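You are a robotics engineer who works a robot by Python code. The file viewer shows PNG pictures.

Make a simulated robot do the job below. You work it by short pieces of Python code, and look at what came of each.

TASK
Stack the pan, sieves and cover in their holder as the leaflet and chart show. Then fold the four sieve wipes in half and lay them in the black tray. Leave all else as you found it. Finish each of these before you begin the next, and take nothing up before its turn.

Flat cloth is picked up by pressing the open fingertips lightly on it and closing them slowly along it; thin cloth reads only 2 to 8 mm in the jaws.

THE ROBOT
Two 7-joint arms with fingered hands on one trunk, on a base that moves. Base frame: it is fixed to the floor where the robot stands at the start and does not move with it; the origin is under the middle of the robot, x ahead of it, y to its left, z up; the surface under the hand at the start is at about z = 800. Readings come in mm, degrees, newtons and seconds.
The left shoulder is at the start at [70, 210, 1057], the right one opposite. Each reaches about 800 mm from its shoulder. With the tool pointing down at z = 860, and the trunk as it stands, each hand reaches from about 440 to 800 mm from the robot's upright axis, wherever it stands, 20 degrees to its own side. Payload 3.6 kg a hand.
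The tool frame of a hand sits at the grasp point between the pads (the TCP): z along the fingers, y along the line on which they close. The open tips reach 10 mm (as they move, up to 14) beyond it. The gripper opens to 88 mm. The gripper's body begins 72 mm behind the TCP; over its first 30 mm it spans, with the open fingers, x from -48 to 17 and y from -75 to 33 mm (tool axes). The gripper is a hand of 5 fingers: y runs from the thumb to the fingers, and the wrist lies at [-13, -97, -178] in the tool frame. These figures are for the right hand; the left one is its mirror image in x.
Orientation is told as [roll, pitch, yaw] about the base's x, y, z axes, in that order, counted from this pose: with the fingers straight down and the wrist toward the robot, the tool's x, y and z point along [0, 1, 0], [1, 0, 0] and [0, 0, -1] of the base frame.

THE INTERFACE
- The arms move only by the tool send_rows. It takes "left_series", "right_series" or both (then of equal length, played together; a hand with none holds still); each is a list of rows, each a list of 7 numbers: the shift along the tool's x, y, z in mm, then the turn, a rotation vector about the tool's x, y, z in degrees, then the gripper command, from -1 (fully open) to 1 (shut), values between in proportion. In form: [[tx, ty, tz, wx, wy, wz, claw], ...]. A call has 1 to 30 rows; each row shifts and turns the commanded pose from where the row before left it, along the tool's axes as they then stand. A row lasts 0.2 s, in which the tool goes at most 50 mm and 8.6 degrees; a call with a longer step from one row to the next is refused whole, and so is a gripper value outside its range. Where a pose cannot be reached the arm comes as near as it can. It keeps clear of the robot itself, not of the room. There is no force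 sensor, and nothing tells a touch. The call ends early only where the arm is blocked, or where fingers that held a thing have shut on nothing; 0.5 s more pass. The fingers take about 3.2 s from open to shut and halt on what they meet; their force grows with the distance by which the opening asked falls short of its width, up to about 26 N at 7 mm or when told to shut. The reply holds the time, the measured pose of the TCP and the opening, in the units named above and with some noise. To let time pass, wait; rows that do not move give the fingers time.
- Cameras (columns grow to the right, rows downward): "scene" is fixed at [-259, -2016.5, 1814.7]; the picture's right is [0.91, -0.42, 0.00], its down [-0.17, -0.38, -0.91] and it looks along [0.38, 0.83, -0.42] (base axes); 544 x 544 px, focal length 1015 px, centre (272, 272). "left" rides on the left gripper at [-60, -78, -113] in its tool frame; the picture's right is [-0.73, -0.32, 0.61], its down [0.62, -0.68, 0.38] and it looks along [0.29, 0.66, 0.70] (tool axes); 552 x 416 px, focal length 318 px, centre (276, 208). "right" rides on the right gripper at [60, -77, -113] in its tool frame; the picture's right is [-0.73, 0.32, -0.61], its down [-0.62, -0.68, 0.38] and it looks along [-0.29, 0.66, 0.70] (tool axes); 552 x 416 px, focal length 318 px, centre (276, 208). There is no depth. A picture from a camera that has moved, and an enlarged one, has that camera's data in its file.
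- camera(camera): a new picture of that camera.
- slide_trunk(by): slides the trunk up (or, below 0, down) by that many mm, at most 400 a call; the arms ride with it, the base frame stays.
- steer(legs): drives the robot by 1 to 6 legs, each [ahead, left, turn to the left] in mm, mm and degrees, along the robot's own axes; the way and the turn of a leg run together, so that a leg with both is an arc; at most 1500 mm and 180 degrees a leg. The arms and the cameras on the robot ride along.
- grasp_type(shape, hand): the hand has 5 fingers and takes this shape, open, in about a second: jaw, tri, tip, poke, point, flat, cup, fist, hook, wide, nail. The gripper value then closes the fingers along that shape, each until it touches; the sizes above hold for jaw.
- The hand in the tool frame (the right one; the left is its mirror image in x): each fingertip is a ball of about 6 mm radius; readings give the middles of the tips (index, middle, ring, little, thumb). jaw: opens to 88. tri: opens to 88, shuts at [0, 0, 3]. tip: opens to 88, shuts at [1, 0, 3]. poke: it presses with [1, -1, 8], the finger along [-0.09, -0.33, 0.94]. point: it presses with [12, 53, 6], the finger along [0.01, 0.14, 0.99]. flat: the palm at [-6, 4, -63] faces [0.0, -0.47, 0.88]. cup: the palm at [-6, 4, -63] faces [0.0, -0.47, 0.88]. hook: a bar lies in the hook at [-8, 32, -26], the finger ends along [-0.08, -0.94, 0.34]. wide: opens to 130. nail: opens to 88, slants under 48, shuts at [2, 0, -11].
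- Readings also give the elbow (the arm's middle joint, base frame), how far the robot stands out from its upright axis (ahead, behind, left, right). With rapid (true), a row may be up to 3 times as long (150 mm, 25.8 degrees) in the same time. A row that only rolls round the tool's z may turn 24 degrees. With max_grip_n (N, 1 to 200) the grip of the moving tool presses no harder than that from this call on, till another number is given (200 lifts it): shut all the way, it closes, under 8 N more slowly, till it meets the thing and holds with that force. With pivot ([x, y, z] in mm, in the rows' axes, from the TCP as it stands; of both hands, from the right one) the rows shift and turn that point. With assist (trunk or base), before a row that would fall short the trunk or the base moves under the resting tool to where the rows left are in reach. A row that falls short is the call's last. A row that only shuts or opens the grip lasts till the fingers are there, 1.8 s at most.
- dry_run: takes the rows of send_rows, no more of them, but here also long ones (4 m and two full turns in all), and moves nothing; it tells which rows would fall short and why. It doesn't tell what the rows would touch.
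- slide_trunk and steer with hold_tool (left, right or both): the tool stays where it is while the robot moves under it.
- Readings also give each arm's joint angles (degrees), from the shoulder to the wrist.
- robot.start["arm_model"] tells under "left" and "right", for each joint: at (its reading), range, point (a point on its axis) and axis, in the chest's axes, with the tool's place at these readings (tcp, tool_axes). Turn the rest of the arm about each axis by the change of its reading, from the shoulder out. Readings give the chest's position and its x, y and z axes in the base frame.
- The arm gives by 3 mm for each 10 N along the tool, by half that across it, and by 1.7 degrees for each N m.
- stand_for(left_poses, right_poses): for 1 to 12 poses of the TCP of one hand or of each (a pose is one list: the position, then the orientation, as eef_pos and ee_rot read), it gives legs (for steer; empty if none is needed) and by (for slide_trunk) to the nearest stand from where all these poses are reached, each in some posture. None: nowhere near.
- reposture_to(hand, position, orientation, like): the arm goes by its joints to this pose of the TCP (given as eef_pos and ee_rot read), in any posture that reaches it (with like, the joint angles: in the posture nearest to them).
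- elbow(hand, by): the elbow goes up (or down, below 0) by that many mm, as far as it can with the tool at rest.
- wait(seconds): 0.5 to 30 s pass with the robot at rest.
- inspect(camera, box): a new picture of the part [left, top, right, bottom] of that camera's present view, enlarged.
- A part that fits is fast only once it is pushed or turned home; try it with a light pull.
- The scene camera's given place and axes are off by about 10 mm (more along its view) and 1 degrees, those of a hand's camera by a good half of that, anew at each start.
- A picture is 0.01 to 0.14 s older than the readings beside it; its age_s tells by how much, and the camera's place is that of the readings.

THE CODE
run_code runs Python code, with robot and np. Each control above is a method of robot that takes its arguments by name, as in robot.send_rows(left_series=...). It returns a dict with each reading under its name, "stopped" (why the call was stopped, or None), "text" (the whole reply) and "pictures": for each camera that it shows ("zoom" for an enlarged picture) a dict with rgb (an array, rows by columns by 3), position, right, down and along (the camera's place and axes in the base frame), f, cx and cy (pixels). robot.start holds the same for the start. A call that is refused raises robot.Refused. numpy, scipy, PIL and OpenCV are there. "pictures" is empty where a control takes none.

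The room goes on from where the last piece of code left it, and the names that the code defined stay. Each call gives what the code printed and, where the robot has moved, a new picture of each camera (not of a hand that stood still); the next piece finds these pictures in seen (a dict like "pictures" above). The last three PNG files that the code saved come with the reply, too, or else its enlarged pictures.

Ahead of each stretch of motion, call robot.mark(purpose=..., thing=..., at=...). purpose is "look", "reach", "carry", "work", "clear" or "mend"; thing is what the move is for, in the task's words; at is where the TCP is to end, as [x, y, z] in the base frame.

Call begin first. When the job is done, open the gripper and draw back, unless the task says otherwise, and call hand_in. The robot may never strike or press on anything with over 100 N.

Request:
begin()

```text
The code runs in /workdir/runs/start0.
time: 0.0
left_eef_pos: [564.3, 72.6, 1014.2]
left_ee_rot: [0.5, 0.1, 0.0]
left_width: 87.6
left_shape: jaw
left_fingertips: [[-5.7, 48.4, 2.1], [9.6, 50.1, 2.7], [23.5, 50.3, 0.6], [36.3, 47.6, -16.6], [0.3, -50.4, 1.5]]
left_joint angles: [126.9, 27.5, -113.5, 98.1, 86.2, -67.0, 71.1]
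left_elbow: [304.0, 328.0, 1219.0]
right_eef_pos: [491.8, -327.2, 1032.4]
right_ee_rot: [0.0, 0.1, 0.0]
right_width: 87.6
right_shape: jaw
right_fingertips: [[5.0, 49.2, 2.0], [-9.3, 50.3, 2.8], [-22.6, 50.0, -0.1], [-36.1, 47.8, -16.2], [0.2, -50.8, 0.6]]
right_joint angles: [-6.4, 130.7, 11.2, 112.8, 107.8, -45.1, 35.4]
right_elbow: [121.0, -439.0, 1257.0]
trunk travel left (down, up): [-593.0, 347.0]
robot x, y, heading: [-1.8, -1.1, -0.0]
stands out: [630.0, 270.0, 400.0, 520.0]
chest position: [2.7, -0.8, 1057.0]
chest axes: [[1.0, 0.0, -0.0025], [0.0, 1.0, 0.0008], [0.0025, -0.0008, 1.0]]
at 0 s; pictures: scene, right, left
```

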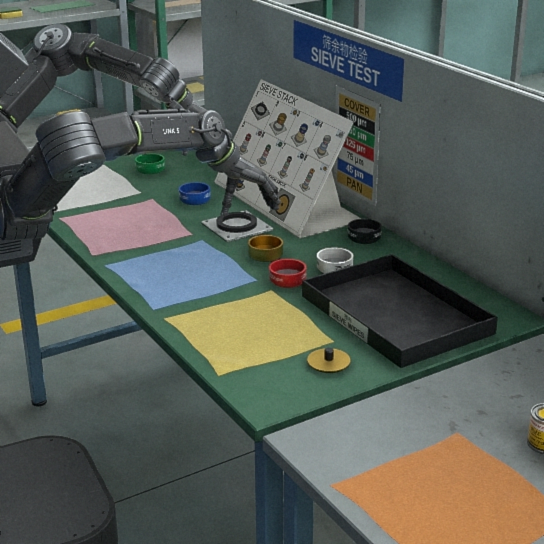

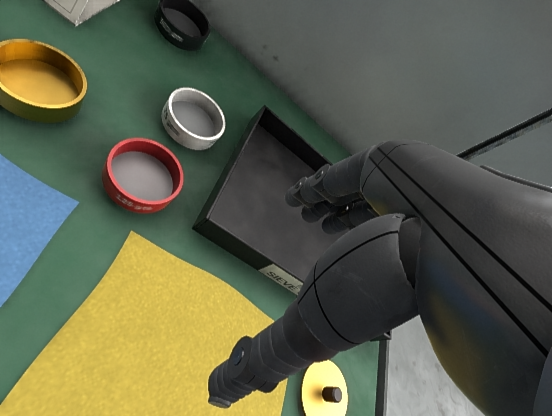

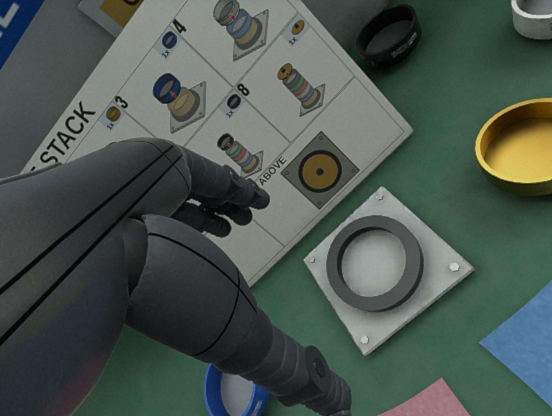

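```python
import json, os
from PIL import Image
print(robot.start.keys())
print({k:(v if k!='pictures' else None) for k,v in robot.start.items() if k not in ('text',)})
for c,p in robot.start['pictures'].items():
    print(c,{k:v for k,v in p.items() if k!='rgb'})
r=robot.inspect(camera='scene',box=[220,70,350,200])
r2=robot.inspect(camera='scene',box=[310,80,420,210])
r3=robot.inspect(camera='scene',box=[200,190,400,320])
print(r['text'])
```

```text
dict_keys(['stopped', 'text', 'time', 'left_eef_pos', 'left_ee_rot', 'left_width', 'left_shape', 'left_fingertips', 'left_joint angles', 'left_elbow', 'right_eef_pos', 'right_ee_rot', 'right_width', 'right_shape', 'right_fingertips', 'right_joint angles', 'right_elbow', 'trunk travel left (down, up)', 'robot x, y, heading', 'stands out', 'chest position', 'chest axes', 'pictures', 'arm_model'])
{'stopped': None, 'time': 0.0, 'left_eef_pos': [564.3, 72.6, 1014.2], 'left_ee_rot': [0.5, 0.1, 0.0], 'left_width': 87.6, 'left_shape': 'jaw', 'left_fingertips': [[-5.7, 48.4, 2.1], [9.6, 50.1, 2.7], [23.5, 50.3, 0.6], [36.3, 47.6, -16.6], [0.3, -50.4, 1.5]], 'left_joint angles': [126.9, 27.5, -113.5, 98.1, 86.2, -67.0, 71.1], 'left_elbow': [304.0, 328.0, 1219.0], 'right_eef_pos': [491.8, -327.2, 1032.4], 'right_ee_rot': [0.0, 0.1, 0.0], 'right_width': 87.6, 'right_shape': 'jaw', 'right_fingertips': [[5.0, 49.2, 2.0], [-9.3, 50.3, 2.8], [-22.6, 50.0, -0.1], [-36.1, 47.8, -16.2], [0.2, -50.8, 0.6]], 'right_joint angles': [-6.4, 130.7, 11.2, 112.8, 107.8, -45.1, 35.4], 'right_elbow': [121.0, -439.0, 1257.0], 'trunk travel left (down, up)': [-593.0, 347.0], 'robot x, y, heading': [-1.8, -1.1, -0.0], 'stands out': [630.0, 270.0, 400.0, 520.0], 'chest position': [2.7, -0.8, 1057.0], 'chest axes': [[1.0, 0.0, -0.0025], [0.0, 1.0, 0.0008],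 [0.0025, -0.0008, 1.0]], 'pictures': None, 'arm_model': {'left': {'at': [126.94, 27.49, -113.49, 98.1, 86.23, -67.02, 71.13], 'range': [[-66.0, 170.0], [-23.0, 147.0], [-147.0, 147.0], [2.0, 144.0], [-164.0, 164.0], [-81.0, 81.0], [-172.0, 172.0]], 'point': [[67.3, 143.2, 0.2], [67.3, 211.1, 0.2], [132.5, 253.6, 49.3], [301.3, 329.2, 162.3], [368.1, 258.0, 164.7], [461.6, 85.6, 137.7], [494.9, 85.9, 93.9]], 'axis': [[0.0, -1.0, 0.0008], [-0.603, 0.0006, 0.7978], [-0.7077, -0.462, -0.5345], [0.4063, 0.3529, -0.8429], [-0.4725, 0.8706, 0.1367], [-0.7537, -0.3188, -0.5747], [-0.605, -0.005, 0.7962]], 'slides': [False, False, False, False, False, False, False], 'tcp': [559.2, 74.2, -39.9], 'tool_axes': [[0.0008, 1.0, 0.007], [1.0, -0.0009, 0.004], [0.004, 0.007, -1.0]]}, 'right': {'at': [-6.37, 130.71, 11.17, 112.76, 107.82, -45.08, 35.42], 'range': [[-66.0, 170.0], [-23.0, 147.0], [-147.0, 147.0], [2.0, 144.0], [-164.0, 164.0], [-81.0, 81.0], [-172.0, 172.0]], 'point': [[67.3, -141.5, 0.4], [67.3, -209.5, 0.5], [73.8, -279.2, 60.2], [117.9, -438.1, 200.7], [213.6, -418.9, 198.6], [389.2, -337.8, 156.1], [422.4, -337.9, 112.2]], 'axis': [[0.0, -1.0, 0.0008], [-0.9941, 0.0001, 0.1085], [0.0708, -0.7575, 0.649], [-0.1118, 0.6405, 0.7598], [0.8867, 0.4095, -0.2148], [0.4614, -0.8145, 0.3517], [0.6043, -0.0018, -0.7968]], 'slides': [False, False, False, False, False, False, False], 'tcp': [486.6, -325.6, -21.5], 'tool_axes': [[0.0005, 1.0, -0.0018], [1.0, -0.0005, 0.0031], [0.0031, -0.0018, -1.0]]}}}
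scene {'position': array([ -259. , -2016.5,  1814.7]), 'right': array([ 0.9076, -0.4198,  0.    ]), 'down': array([-0.1747, -0.3778, -0.9092]), 'along': array([ 0.3817,  0.8252, -0.4163]), 'f': 1015.1, 'cx': 272.0, 'cy': 272.0, 'age_s': 0.038}
right {'position': array([ 413.8, -266.1, 1146.3]), 'right': array([ 0.3245, -0.7258,  0.6067]), 'down': array([-0.6811, -0.6243, -0.3825]), 'along': array([ 0.6564, -0.289 , -0.6969]), 'f': 318.5, 'cx': 276.0, 'cy': 208.0, 'age_s': 0.037}
left {'position': array([ 487.7,   11. , 1127.8]), 'right': array([-0.3227, -0.7208, -0.6135]), 'down': array([-0.6819,  0.6265, -0.3773]), 'along': array([ 0.6563,  0.2966, -0.6937]), 'f': 318.5, 'cx': 276.0, 'cy': 208.0, 'age_s': 0.033}
4.18 times; it has an f, cx and cy of its own
at 0 s; pictures: 002_zoom.png, 003_zoom.png, 004_zoom.png
```

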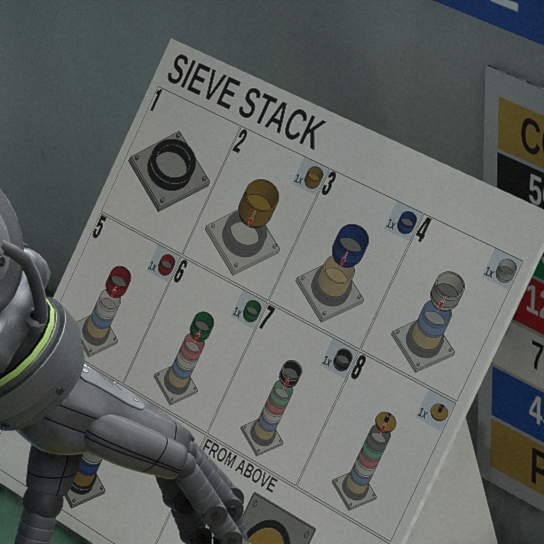

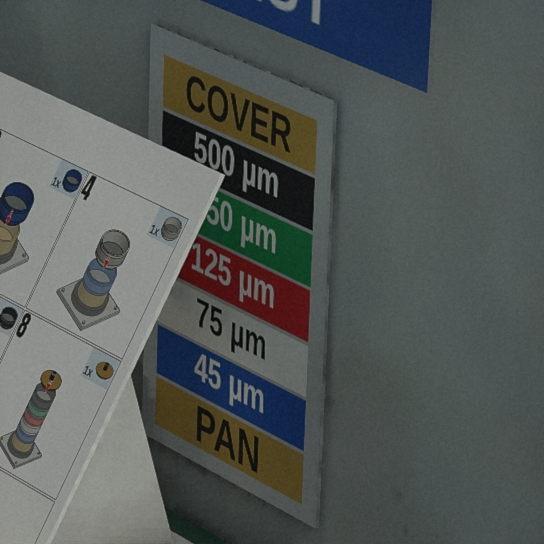

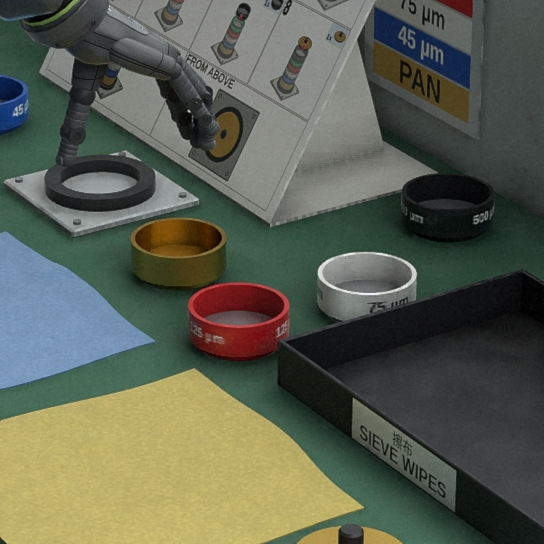

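```python
Z={}
def zoom(cam,box,name=None):
    r=robot.inspect(camera=cam,box=list(box))
    p=r['pictures']['zoom']
    if name: Z[name]=p
    return p
zoom('scene',[120,140,220,240],'s_gb')
zoom('scene',[190,190,290,290],'s_hold')
zoom('scene',[260,205,390,335],'s_rwb')
```

```text
at 0 s; pictures: 005_zoom.png, 006_zoom.png, 007_zoom.png
```

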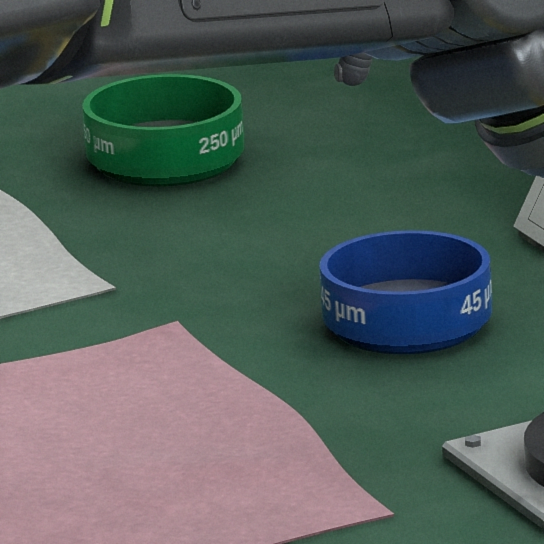

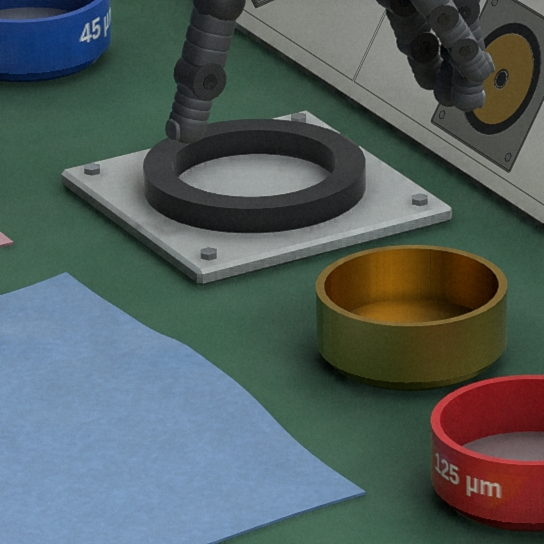

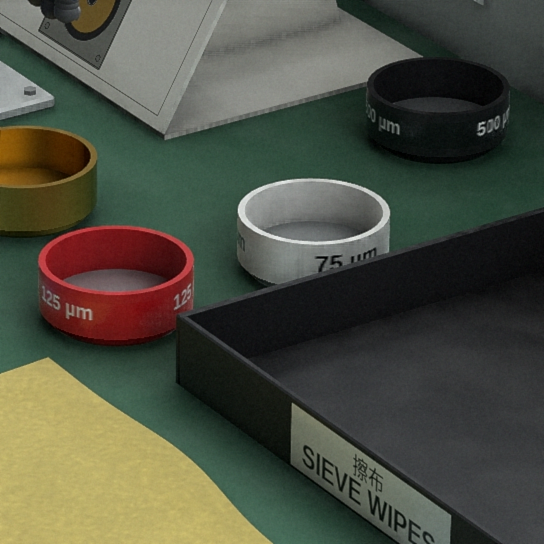

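```python
zoom('scene',[30,140,230,340],'s_w1')
zoom('scene',[150,240,370,460],'s_w2')
zoom('scene',[290,220,510,440],'s_tray')
```

```text
at 0 s; pictures: 008_zoom.png, 009_zoom.png, 010_zoom.png
```

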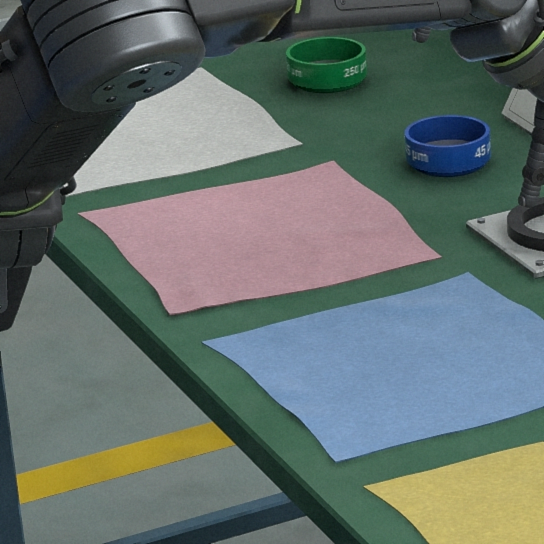

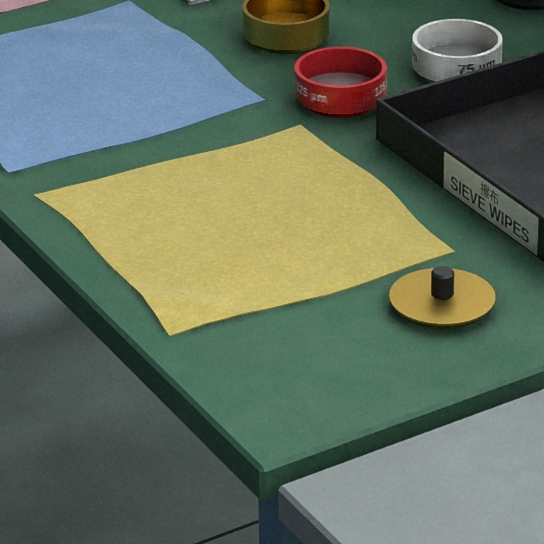

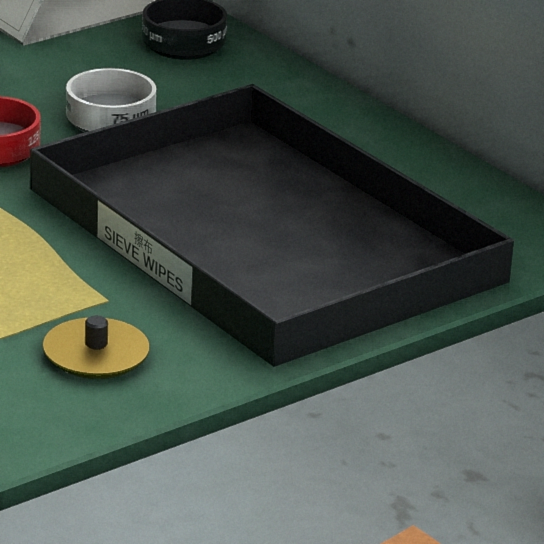

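```python
zoom('left',[280,170,490,370],'l_hold')
zoom('left',[130,0,420,230],'l_leaf')
zoom('right',[0,0,260,230],'r_siev')
```

```text
at 0 s; pictures: 011_zoom.png, 012_zoom.png, 013_zoom.png
```

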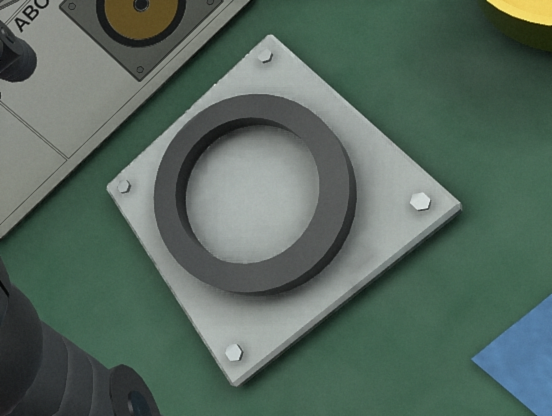

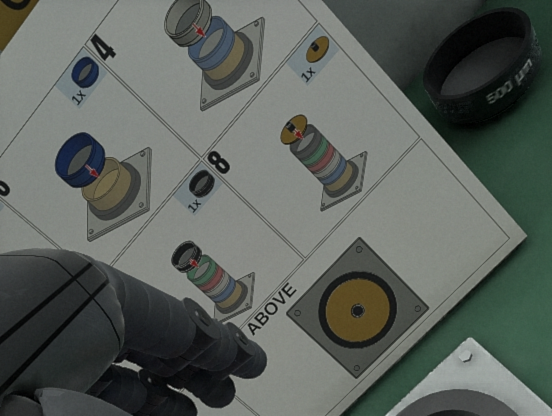

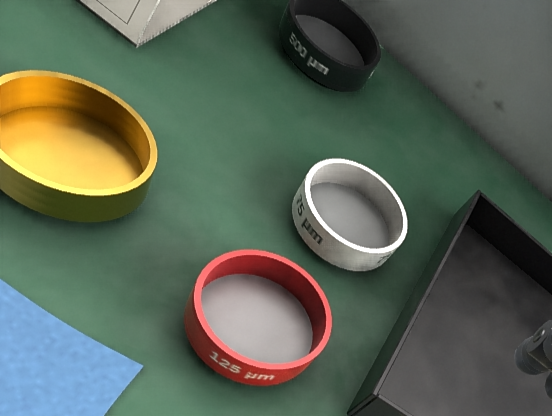

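```python
import cv2
from scipy.spatial.transform import Rotation as Rot
from scipy.optimize import least_squares
np.set_printoptions(precision=1,suppress=True,linewidth=150)
def ray(p,u,v):
    d=np.array(p['along'])+np.array(p['right'])*(u-p['cx'])/p['f']+np.array(p['down'])*(v-p['cy'])/p['f']
    return np.array(p['position'],float),d/np.linalg.norm(d)
def onz(p,u,v,z):
    o,d=ray(p,u,v); return o+d*(z-o[2])/d[2]
def proj(p,X):
    X=np.asarray(X,float)-np.array(p['position'])
    z=X@np.array(p['along'])
    return np.stack([p['cx']+p['f']*(X@np.array(p['right']))/z,p['cy']+p['f']*(X@np.array(p['down']))/z],-1)
def tri(obs):
    A=np.zeros((3,3));b=np.zeros(3);R=[]
    for p,u,v in obs:
        o,d=ray(p,u,v);M=np.eye(3)-np.outer(d,d);A+=M;b+=M@o;R.append((o,M))
    X=np.linalg.solve(A,b)
    return X,np.array([np.linalg.norm(M@(X-o)) for o,M in R])
for k,v in Z.items(): print(k,v['f'],v['cx'],v['cy'],v['rgb'].shape)
for (a,b) in [((272,35),(452,210)),((461,205),(201,275)),((234,383),(62,172)),((107,188),(305,112))]:
    print(tri([(Z['l_hold'],*a),(Z['s_hold'],*b)]), onz(Z['l_hold'],*a,806),onz(Z['s_hold'],*b,806))
P0=robot.start['pictures']
print('blue corner',tri([(Z['l_hold'],472,359),(Z['s_hold'],66,273)]))
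print('blue corner2',tri([(Z['r_siev'],143,367),(Z['s_hold'],365,492)]))
print('leaf corner',tri([(Z['r_siev'],138,46),(Z['s_rwb'],167,139)]),tri([(Z['r_siev'],138,46),(Z['l_leaf'],526,236)]))
print('tray corner',tri([(Z['r_siev'],479,191),(Z['s_tray'],252,85)]))
print('yellow corner',tri([(P0['right'],131,231),(Z['s_w2'],301,125)]))
```

```text
s_gb 5522.2 826.9 718.1 (544, 544, 3)
s_hold 5522.2 446.1 446.1 (544, 544, 3)
s_rwb 4247.9 50.2 280.4 (544, 544, 3)
s_w1 2761.1 658.2 359.0 (544, 544, 3)
s_w2 2510.1 301.7 79.1 (544, 544, 3)
s_tray 2510.1 -44.5 128.6 (544, 544, 3)
l_hold 662.5 49.3 79.0 (416, 552, 3)
l_leaf 576.0 277.8 376.2 (416, 552, 3)
r_siev 576.0 499.2 376.2 (416, 552, 3)
(array([666.5,  12.2, 895.4]), array([17.8, 17.8])) [705.9  15.7 806. ] [783.7 230.9 806. ]
(array([556.5,   3.7, 897.7]), array([3.4, 3.4])) [579.2   2.  806. ] [642.4 206.9 806. ]
(array([534.5,  88.9, 919.7]), array([4.2, 4.2])) [566.3 129.8 806. ] [630.3 356.4 806. ]
(array([636.8,  98.2, 919.4]), array([13.9, 13.9])) [692.9 145.  806. ] [771.4 381.2 806. ]
blue corner (array([513.5,  31.1, 897.5]), array([4.4, 4.4]))
blue corner2 (array([ 528.3, -227.3,  897.7]), array([5.3, 5.3]))
leaf corner (array([ 674.4, -114.7,  911.8]), array([21.5, 21.5])) (array([752.5, -53.5, 797.2]), array([3.2, 3.2]))
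tray corner (array([ 810.5, -292. ,  907.5]), array([28.4, 28.4]))
yellow corner (array([ 541.1, -268.6,  887.7]), array([7.9, 7.9]))
at 0 s; pictures: none, as the robot has not moved
```

```python
R0=np.array([[0,1,0],[1,0,0],[0,0,-1]],float).T  # columns tool x,y,z
def rotm(rpy): return Rot.from_euler('xyz',rpy,degrees=True).as_matrix()@R0
def rpy_of(R): return Rot.from_matrix(R@R0.T).as_euler('xyz',degrees=True)
S=robot.start
def tips(st,h):
    return np.array(st[h+'_eef_pos'])+np.array(st[h+'_fingertips'])@rotm(st[h+'_ee_rot']).T
for h in ('left','right'):
    print(h,tips(S,h)); print(proj(P0['scene'],tips(S,h))); print(proj(P0[h],tips(S,h)))
def show(p,name,pts=None,scale=2,polys=None,gain=1.0):
    im=np.clip(np.array(p['rgb']).astype(float)*gain,0,255).astype(np.uint8)
    im=cv2.resize(im,None,fx=scale,fy=scale,interpolation=cv2.INTER_CUBIC)
    if pts is not None:
        for q in proj(p,np.atleast_2d(pts)):
            cv2.circle(im,(int(round((q[0])*scale)),int(round((q[1])*scale))),3,(255,0,255),-1)
    if polys is not None:
        for pl in polys:
            q=np.round(proj(p,pl)*scale*16).astype(np.int32)
            cv2.polylines(im,[q],True,(255,0,255),1,cv2.LINE_AA,4)
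    Image.fromarray(im).save(name)
z=zoom('scene',[200,140,300,240],'s_hand')
show(z,'a.png',tips(S,'right'))
show(P0['right'],'b.png',tips(S,'right'))
show(P0['left'],'c.png',tips(S,'left'))
```

```text
left [[ 612.7   66.9 1012. ]
 [ 614.4   82.2 1011.5]
 [ 614.6   96.1 1013.7]
 [ 611.9  108.8 1031. ]
 [ 513.9   72.9 1012.8]]
[[236.5 182.9]
 [234.6 181. ]
 [232.4 178.3]
 [229.2 169.9]
 [196.2 187.7]]
[[259.  196.4]
 [240.1 211.6]
 [221.2 224.7]
 [184.2 231.4]
 [324.3 385.6]]
right [[ 541.  -322.2 1030.3]
 [ 542.1 -336.5 1029.5]
 [ 541.8 -349.8 1032.4]
 [ 539.6 -363.3 1048.5]
 [ 441.  -327.  1031.9]]
[[279.4 238.6]
 [283.  241.4]
 [285.7 242.5]
 [287.7 237.5]
 [234.2 247. ]]
[[296.5 195.2]
 [313.5 210.1]
 [332.4 222.7]
 [368.7 230.1]
 [230.7 382.9]]
at 0 s; pictures: a.png, b.png, c.png
```

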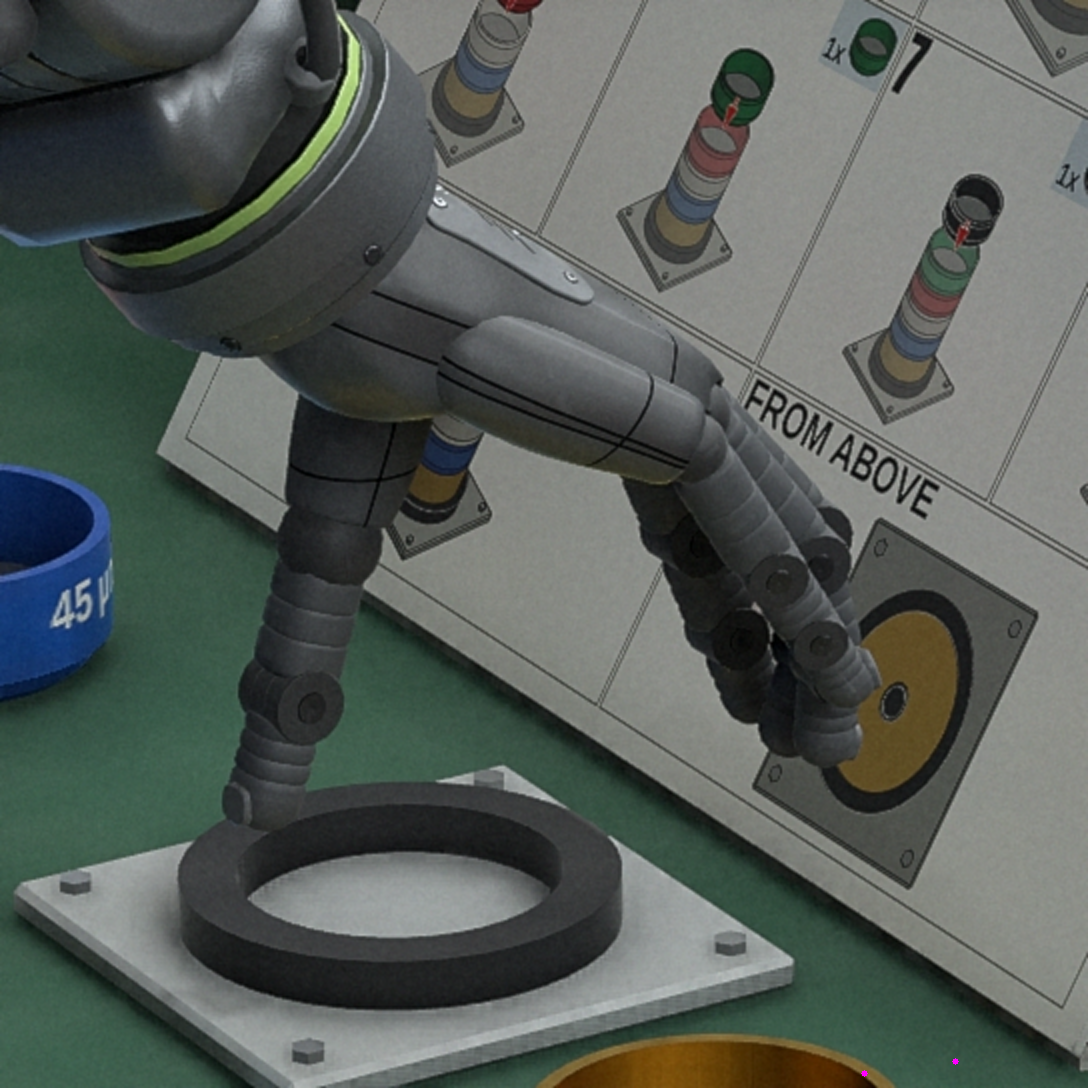

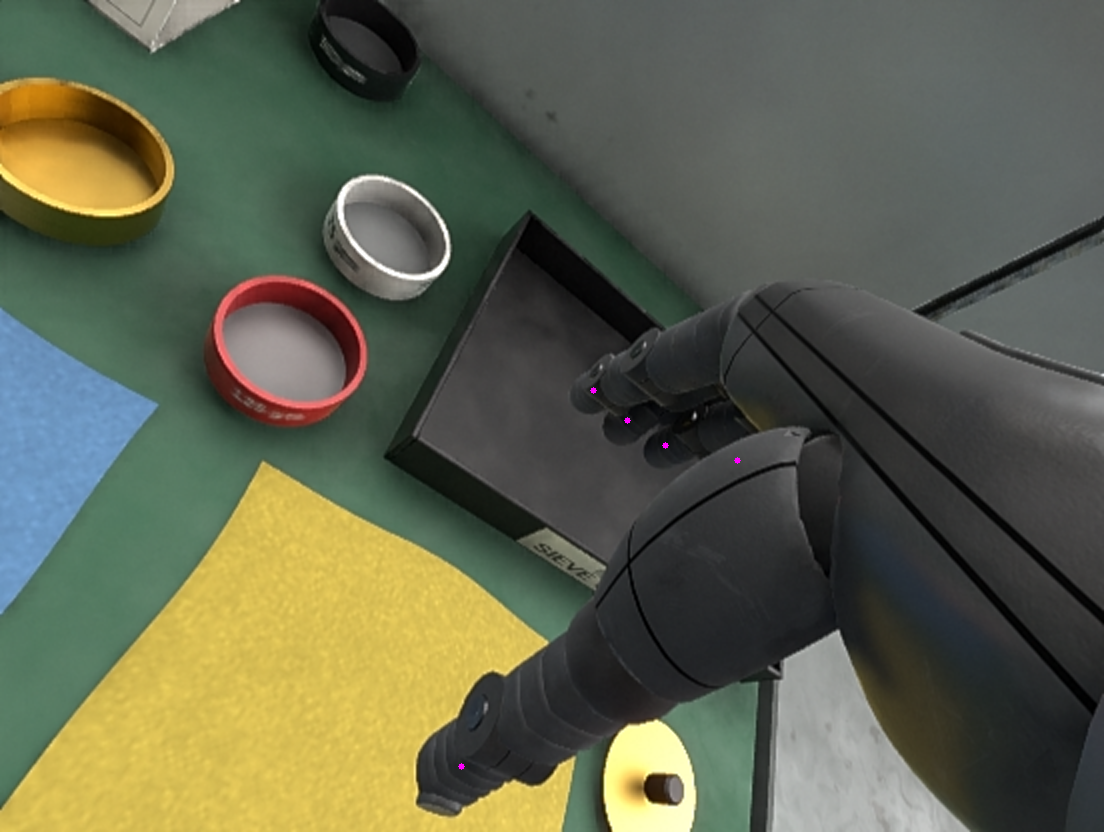

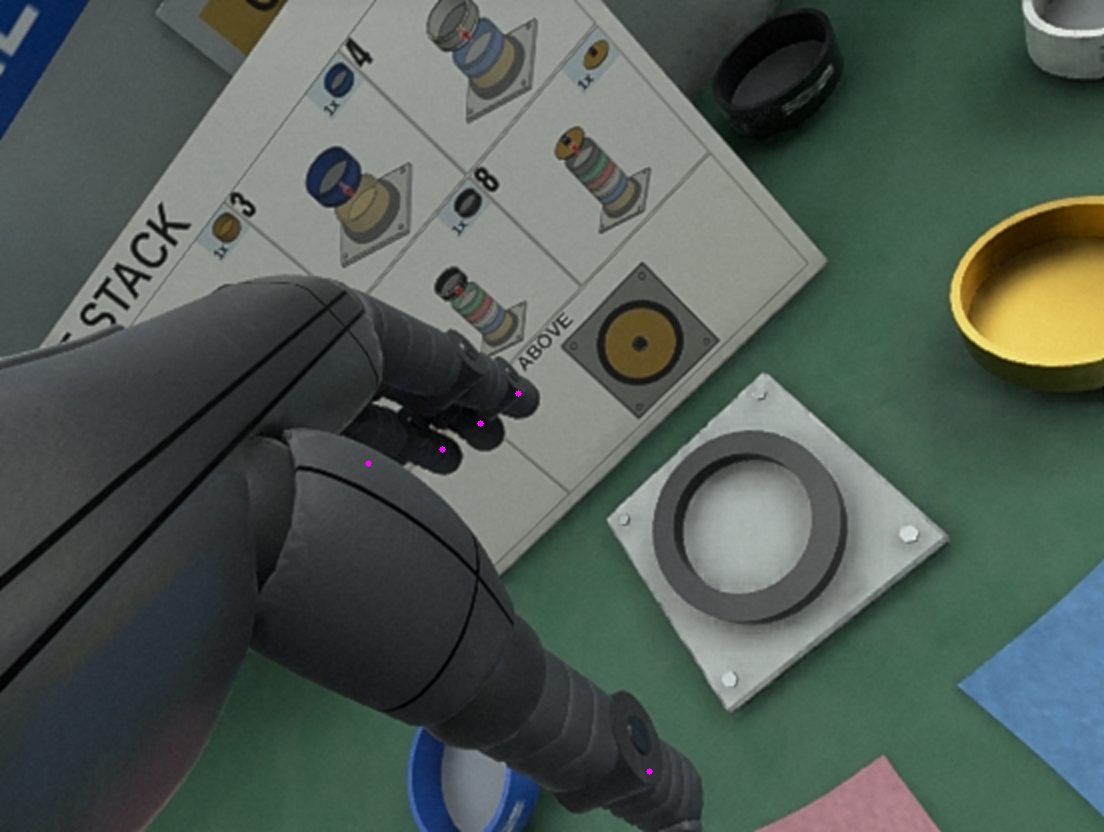

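```python
zoom('right',[260,280,400,416],'r_cov')
zoom('left',[330,0,552,200],'l_pan')
zoom('scene',[295,325,365,395],'s_cov')
```

```text
at 0 s; pictures: 015_zoom.png, 016_zoom.png, 017_zoom.png
```

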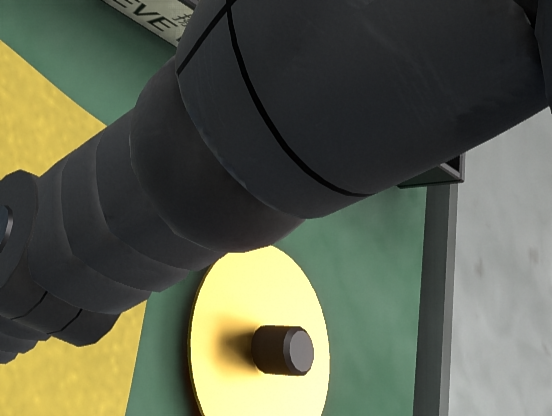

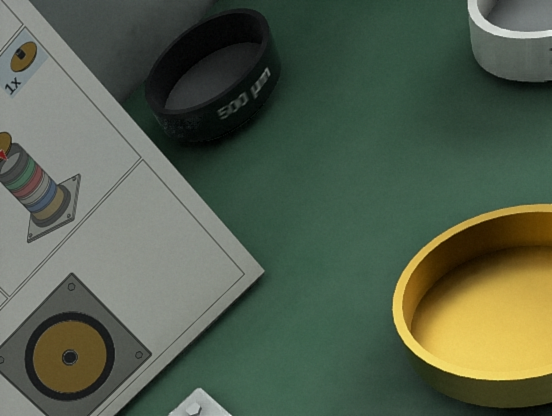

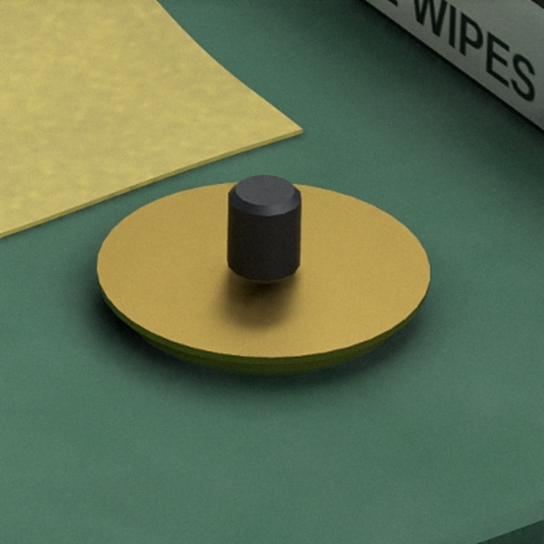

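```python
Z['s0']=P0['scene'];Z['l0']=P0['left'];Z['r0']=P0['right']
def camof(name): return {'s':'scene','l':'left','r':'right'}[name[0]]
CAL={'scene':np.zeros(6),'left':np.zeros(6),'right':np.zeros(6)}  # shift (cam axes), rotvec deg (cam axes)
def corr(p,c):
    Rm=np.array([p['right'],p['down'],p['along']],float).T
    U,_,Vt=np.linalg.svd(Rm);Rm=U@Vt
    R2=Rm@Rot.from_rotvec(np.radians(c[3:])).as_matrix()
    q=dict(p);q['position']=np.array(p['position'])+Rm@c[:3];q['right'],q['down'],q['along']=R2.T
    return q
def C(name,cal=None): 
    return corr(Z[name],(cal or CAL)[camof(name)])
PTS={
 'bolt_pm':[('l_hold',265,56),('s_hold',420,198)],
 'bolt_mm':[('l_hold',420,201),('s_hold',209,251)],
 'bolt_mp':[('l_hold',233,352),('s_hold',92,168)],
 'bolt_pp':[('l_hold',124,186),('s_hold',298,116)],
 'blueA':[('l_hold',472,359),('s_hold',66,273)],
 'blueB':[('r_siev',143,367),('s_hold',365,492)],
 'yelA':[('r0',131.3,231),('s_rwb',49,358)],
 'pinkB':[('l0',442,378),('s_gb',394,514)],
 'tray_pp':[('r_siev',479,191),('s_tray',252,85)],
 'tray_mp':[('r0',193,228),('s_rwb',178,316)],
 'tray_mm':[('r_cov',464,182),('s_tray',274,323)],
 'knob':[('r_cov',301,350),('s_cov',265,189)],
 'leafc':[('l_pan',264,270),('r_siev',137,45),('s_rwb',165,136)],
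 'leafknob':[('l_pan',69.5,357),('s_hand',446,351)],
}
KNOWN=[('s_hand',136,402,tips(S,'right')[4],2.0),('s_hand',421,338,tips(S,'right')[3],2.0),('s_hand',417,369,tips(S,'right')[2],2.0)]
def run_ba(PTS,KNOWN,verbose=True):
    names=list(PTS)
    X0=[tri([(C(n),u,v) for n,u,v in PTS[k]])[0] for k in names]
    x0=np.r_[CAL['scene'],CAL['left'],CAL['right'],np.ravel(X0),800,810,850]
    def res(x):
        cal={'scene':x[:6],'left':x[6:12],'right':x[12:18]}
        X=dict(zip(names,x[18:-3].reshape(-1,3)));zc,zb,zt=x[-3:]
        r=[x[:3]/np.array([10,10,20]),x[3:6]/1.5,x[6:9]/3,x[9:12]/.6,x[12:15]/3,x[15:18]/.6]
        cc={}
        for k in names:
            for n,u,v in PTS[k]:
                if n not in cc: cc[n]=C(n,cal)
                s=1.0 if n[0]!='s' else 1.5
                r.append((proj(cc[n],X[k])-[u,v])/s)
            if k.startswith('bolt'): r.append([(X[k][2]-zb)/.2])
            if k[:3] in('blu','yel','pin','whi'): r.append([(X[k][2]-zc)/.7])
            if k.startswith('tray'): r.append([(X[k][2]-zt)/.3])
        for n,u,v,Xk,s in KNOWN:
            p=C(n,cal);d=np.linalg.norm(Xk-p['position'])
            r.append((proj(p,Xk)-[u,v])*d/p['f']/s)
        return np.concatenate([np.ravel(a) for a in r])
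    o=least_squares(res,x0)
    x=o.x
    if verbose:
        print('cost',o.cost,'scene',x[:6].round(2),'left',x[6:12].round(2),'right',x[12:18].round(2),'z',x[-3:])
        for k,X in zip(names,x[18:-3].reshape(-1,3)): print(k,X)
        print(res(x)[18:])
    return {'scene':x[:6],'left':x[6:12],'right':x[12:18]},dict(zip(names,x[18:-3].reshape(-1,3)))
CAL,XP=run_ba(PTS,KNOWN)
```

```text
cost 96.48124599902593 scene [-0.4 -3.8  1.9 -2.1  0.5  0.8] left [-0.8  0.5  1.2  0.2  0.   0. ] right [ 5.  -2.5  1.3 -0.2 -1.2 -0.2] z [802.4 811.2 837. ]
bolt_pm [696.3  25.6 811.1]
bolt_mm [589.3  14.2 811.2]
bolt_mp [578.2 121.7 811.2]
bolt_pp [685.4 133.  811.2]
blueA [531.6  38.3 802.7]
blueB [ 561.9 -208.6  802.2]
yelA [ 569.7 -265.3  802.1]
pinkB [522.8  80.  802.5]
tray_pp [ 854.  -292.8  837.1]
tray_mp [ 612.6 -315.8  836.8]
tray_mm [ 652.2 -650.9  837. ]
knob [ 540.9 -575.8  829.4]
leafc [745.7 -52.1 803.5]
leafknob [753.8  59.3 845.2]
[-0.  -0.5 -0.5 -0.4 -0.2 -0.1  0.1  0.1  0.5  0.1  0.1 -0.   0.  -0.2 -0.  -0.1  0.1  0.1  0.4  0.1 -0.1  0.2  0.3  0.4  0.4 -0.9  0.9  1.4 -0.8
 -0.2 -0.2  0.7  0.4 -0.7 -0.4 -0.1 -0.3 -0.3  0.2  0.2 -0.9  0.2  0.9  0.9  0.4  8.4 -6.8 -6.1  2.7 -0.6 -0.5  0.2  0.7  0.1  0.3 -0.7  0.7  0.7
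 -0.5 -0.1 -0.3 -1.   0.8  0.8 -0.6  0.5  0.6  0.6 -0.6  0.  -1.   1.1  0.5 -0.1 -0.2]
at 0 s; pictures: none, as the robot has not moved
```

```python
PTS['tray_mp']=[('r0',206,217.5),('s_rwb',178,316)]
PTS['bot_tray_mp']=[('r0',192.5,228),('s_rwb',177,381)]
CAL,XP=run_ba(PTS,KNOWN)
from scipy.ndimage import map_coordinates, gaussian_filter
def circ(c,r,n=120,a0=0,a1=360,ax=None):
    a=np.radians(np.linspace(a0,a1,n,endpoint=False))
    P=np.stack([r*np.cos(a),r*np.sin(a),0*a],1)
    if ax is not None: P=P@ax.T
    return np.asarray(c,float)+P
# rough centres of top rims
rough={'pan':[('s_hold',412,285),('r_siev',68,133)],'red':[('s_rwb',116,258),('r_siev',263,310)],'white':[('s_rwb',314,211),('r_siev',355,205)],'black':[('s_rwb',438,86),('r_siev',333,30),('l_pan',208,62)],'holder':[('s_hold',255,163),('l_hold',252,192)]}
for k,o in rough.items():
    print(k,tri([(C(n),u,v) for n,u,v in o]))
for k,(n,u,v) in {'blue':('s_gb',406,262),'green':('s_gb',163,102)}.items(): print(k,onz(C(n),u,v,832))
```

```text
cost 5.427228050972896 scene [-1.5 -5.9 -3.1 -2.1  0.6  0.6] left [-0.2 -0.5  1.1  0.2  0.   0.1] right [ 0.7  0.4  0.2  0.2 -0.5 -0.4] z [802.2 811.1 839.4]
bolt_pm [696.9  24.5 811.1]
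bolt_mm [589.8  13.1 811.2]
bolt_mp [578.7 120.7 811.1]
bolt_pp [686.  132.  811.2]
blueA [532.1  37.3 802.4]
blueB [ 561.8 -209.9  802.2]
yelA [ 570.2 -266.3  802. ]
pinkB [523.3  79.  802.2]
tray_pp [ 854.4 -293.7  839.4]
tray_mp [ 618.1 -318.2  839.3]
tray_mm [ 653.  -652.8  839.3]
knob [ 541.6 -577.5  830.2]
leafc [745.9 -53.1 803.5]
leafknob [754.2  58.2 845.5]
bot_tray_mp [ 618.3 -317.8  801.8]
[-0.2 -0.6 -0.7 -0.  -0.1 -0.1  0.   0.   0.5  0.1  0.2  0.   0.1 -0.5 -0.1 -0.2  0.1  0.1  0.5  0.1 -0.1  0.2  0.3  0.3  0.3 -0.   0.1  0.1 -0.1
 -0.   0.3  0.  -0.2 -0.3 -0.3 -0.  -0.3 -0.3  0.  -0.  -0.3  0.1  0.3  0.3  0.1  0.1  0.1 -0.1 -0.2 -0.1 -0.1  0.2  0.4 -0.5 -0.   0.2 -0.2 -0.2
  0.1  0.1  0.   0.  -0.2  0.1  0.1  0.3  0.4  0.4 -0.4 -0.3  0.3  0.2 -0.2 -0.2 -0.9  0.8  0.8 -0.4  0.1]
pan (array([ 633.8, -100. ,  832.7]), array([1.3, 1.3]))
red (array([ 622.2, -236.4,  833.4]), array([1.7, 1.7]))
white (array([ 744.6, -229.4,  831.7]), array([1.1, 1.1]))
black (array([ 884.3, -119. ,  832.6]), array([2. , 1.8, 1.4]))
holder (array([634.8,  69.4, 821.6]), array([2., 2.]))
blue [612.2 284.6 832. ]
green [581.2 543.4 832. ]
at 0 s; pictures: none, as the robot has not moved
```

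```python
def edgepts(p,c,r,w=5,n=160,arcs=None,ax=None,sig=0.8,minG=3,mask=None):
    im=gaussian_filter(np.array(p['rgb']).astype(float),(sig,sig,0))
    im=255*(im/255)**0.7
    P=circ(c,r,n,ax=ax);P2=circ(c,r+0.5,n,ax=ax)
    ang=np.linspace(0,360,n,endpoint=False)
    q=proj(p,P);t=np.roll(q,-1,0)-np.roll(q,1,0);t/=np.linalg.norm(t,axis=1)[:,None]
    nn=np.stack([t[:,1],-t[:,0]],1);sg=np.sign(((proj(p,P2)-q)*nn).sum(1));nn*=sg[:,None]
    s=np.arange(-w,w+.01,.25);out=[]
    H,W=im.shape[:2]
    for i in range(n):
        if arcs is not None and not any((ang[i]-a)%360<=(b-a) for a,b in arcs): continue
        xy=q[i]+s[:,None]*nn[i]
        if xy.min()<2 or xy[:,0].max()>W-2 or xy[:,1].max()>H-2: continue
        if mask is not None and mask[int(q[i][1]),int(q[i][0])]: continue
        pr=np.stack([map_coordinates(im[...,k],[xy[:,1]-.5,xy[:,0]-.5],order=1) for k in range(3)],1)
        g=np.linalg.norm(pr[4:]-pr[:-4],axis=1);j=g.argmax()
        if g[j]<minG or j==0 or j==len(g)-1: continue
        out.append(q[i]+s[j+2]*nn[i])
    return np.array(out).reshape(-1,2)
def cdist(p,E,c,r,ax=None):
    # signed image distance of edge pts to the projected circle
    A=np.eye(3) if ax is None else ax
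    d=np.array(p['along'])+np.outer((E[:,0]-p['cx'])/p['f'],p['right'])+np.outer((E[:,1]-p['cy'])/p['f'],p['down'])
    o=(np.array(p['position'])-c)@A;d=d@A
    X=o+d*(-o[2]/d[:,2])[:,None];a=np.arctan2(X[:,1],X[:,0])
    f=lambda a:proj(p,c+np.stack([r*np.cos(a),r*np.sin(a),0*a],1)@A.T)
    q=f(a);t=f(a+.01)-f(a-.01);t/=np.linalg.norm(t,axis=1)[:,None]
    return (E-q)[:,0]*t[:,1]-(E-q)[:,1]*t[:,0]
def fitrim(views,c,ro,ri,fixz=False,fixr=False,ws=(6,3,2),arcs=None):
    x=np.r_[c,ro,ri].astype(float);x00=x.copy()
    for w in ws:
        E=[(p,edgepts(p,x[:3],x[3],w,arcs=arcs),edgepts(p,x[:3],x[4],w,arcs=arcs)) for p in views]
        def res(y):
            r=[cdist(p,e,y[:3],rr) for p,eo,ei in E for e,rr in((eo,y[3]),(ei,y[4])) if len(e)]
            return np.concatenate(r+[[(y[2]-x00[2])*(100 if fixz else 0)],(y[3:]-x00[3:])*(100 if fixr else 0)])
        o=least_squares(res,x,loss='cauchy',f_scale=.7);x=o.x
    rr=res(x)
    return x,np.median(abs(rr)),len(rr)
RIM={}
for k,vs,c,ro,ri in [('pan',['s_hold','r_siev','l_pan'],[633.8,-100,832.7],41,38),('red',['s_rwb','r_siev'],[622,-236.4,833],41,38),('white',['s_rwb','r_siev'],[744.6,-229.4,832],41,38),('black',['s_rwb','r_siev','l_pan'],[884,-119,832.6],41,38),('holder',['s_hold','l_hold'],[634.8,69.4,821.6],51,37)]:
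    x,e,n=fitrim([C(v) for v in vs],c,ro,ri);RIM[k]=x;print(k,x,round(e,2),n)
def rims(ks): return [circ(RIM[k][:3],RIM[k][j]) for k in ks for j in (3,4)]
show(C('r_siev'),'a.png',polys=rims(['pan','red','white','black']))
show(C('s_hold'),'b.png',polys=rims(['pan','red','holder']))
show(C('l_hold'),'c.png',polys=rims(['holder']))
```

```text
pan [ 634.1 -101.   833.7   40.6   36.8] 0.3 728
red [ 620.9 -237.   833.8   38.5   38.5] 0.45 487
white [ 744.1 -229.6  834.    38.6   38.6] 0.4 501
black [ 883.5 -119.5  834.3   38.6   38.6] 0.43 646
holder [637.7  72.5 820.7  50.   36.9] 0.24 603
at 0 s; pictures: a.png, b.png, c.png
```

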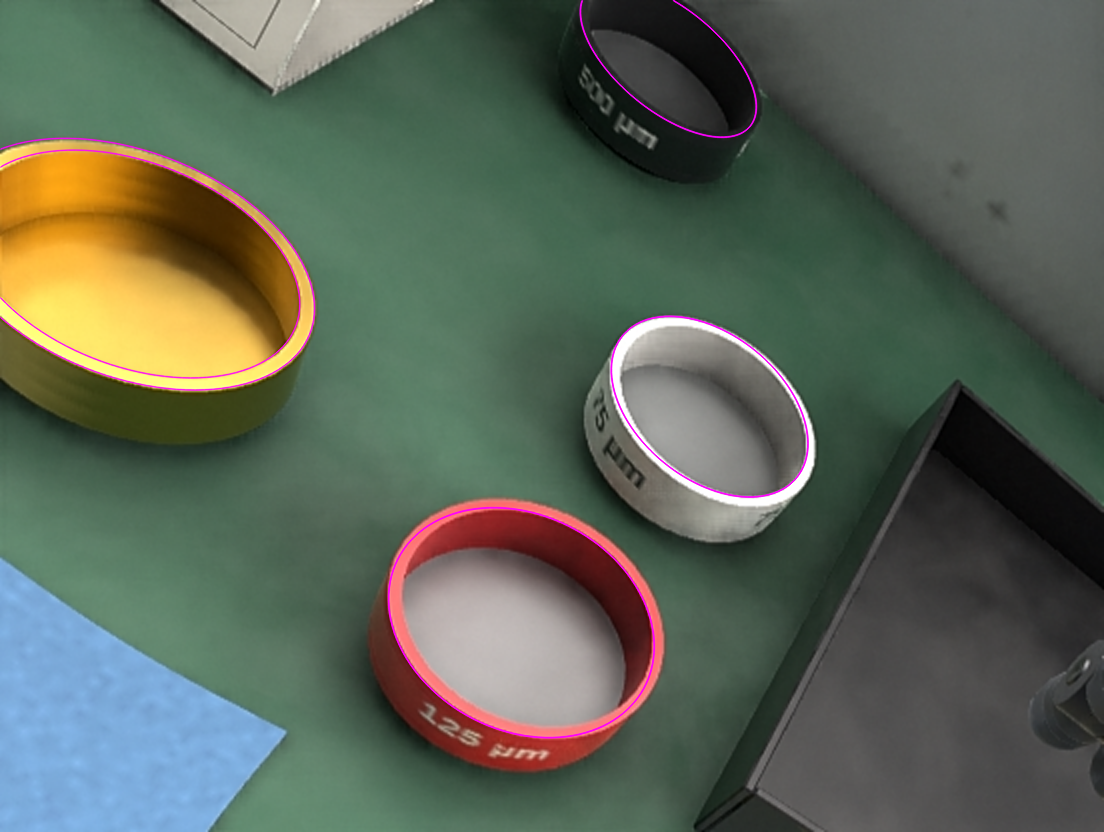

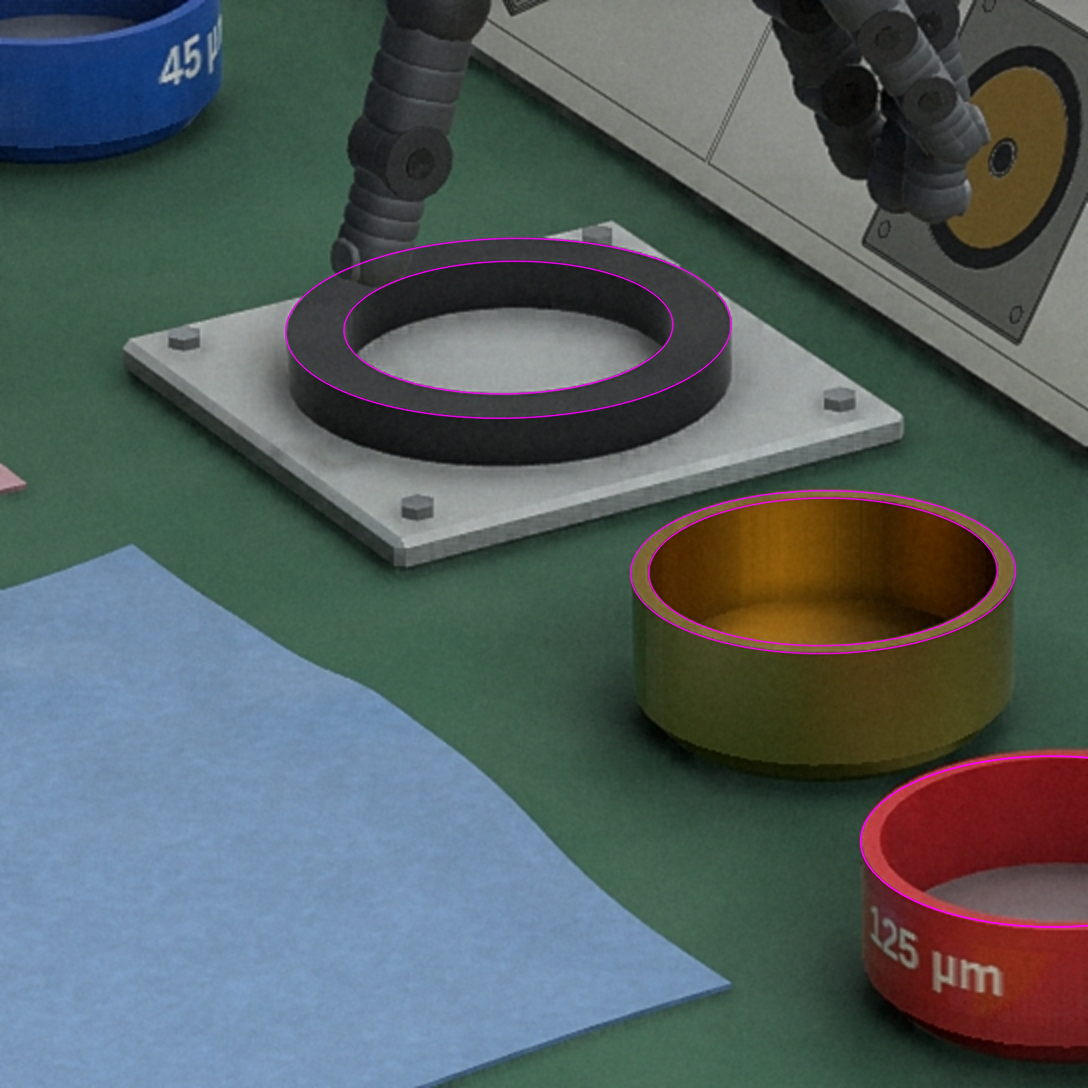

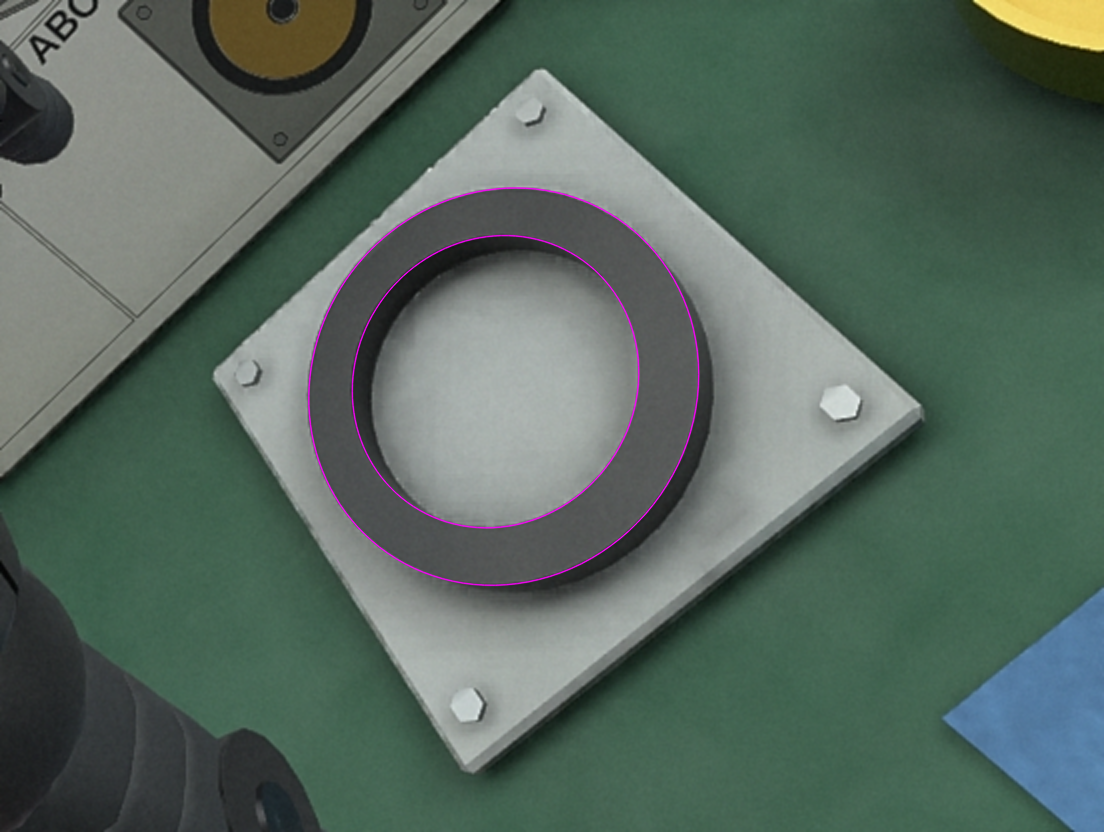

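```python
for k,vs,c in [('red',['s_rwb','r_siev'],[620.9,-237,833.8]),('white',['s_rwb','r_siev'],[744.1,-229.6,834]),('black',['s_rwb','r_siev','l_pan'],[883.5,-119.5,834])]:
    x,e,n=fitrim([C(v) for v in vs],c,40.6,36.8,ws=(2,1.5,1.5));RIM[k]=x;print(k,x,round(e,2),n)
for k,(u,v) in {'blue':(406,262),'green':(163,102)}.items():
    x,e,n=fitrim([C('s_gb')],onz(C('s_gb'),u,v,833.8),40.6,36.8,fixz=True,ws=(3,2,1.5));RIM[k]=x;print(k,x,round(e,2),n)
zoom('scene',[242,225,292,275],'s_pan')
zoom('scene',[264,250,314,300],'s_red')
c=RIM['pan'][:3]
show(C('s_pan'),'a.png',gain=1.8,polys=[circ([c[0],c[1],808],40.6),circ([c[0],c[1],800.5],34)])
show(C('s_red'),'b.png',gain=1.8)
show(C('s_cov'),'c.png',gain=1.8)
```

```text
red [ 623.1 -237.4  833.7   40.5   36.6] 0.21 637
white [ 743.7 -231.8  833.9   40.7   36.7] 0.24 639
black [ 885.6 -118.6  833.3   40.4   36.7] 0.27 430
blue [610.1 280.6 833.8  40.6  36.7] 0.25 323
green [579.4 539.5 833.8  40.5  36.7] 0.23 323
at 0 s; pictures: a.png, b.png, c.png
```

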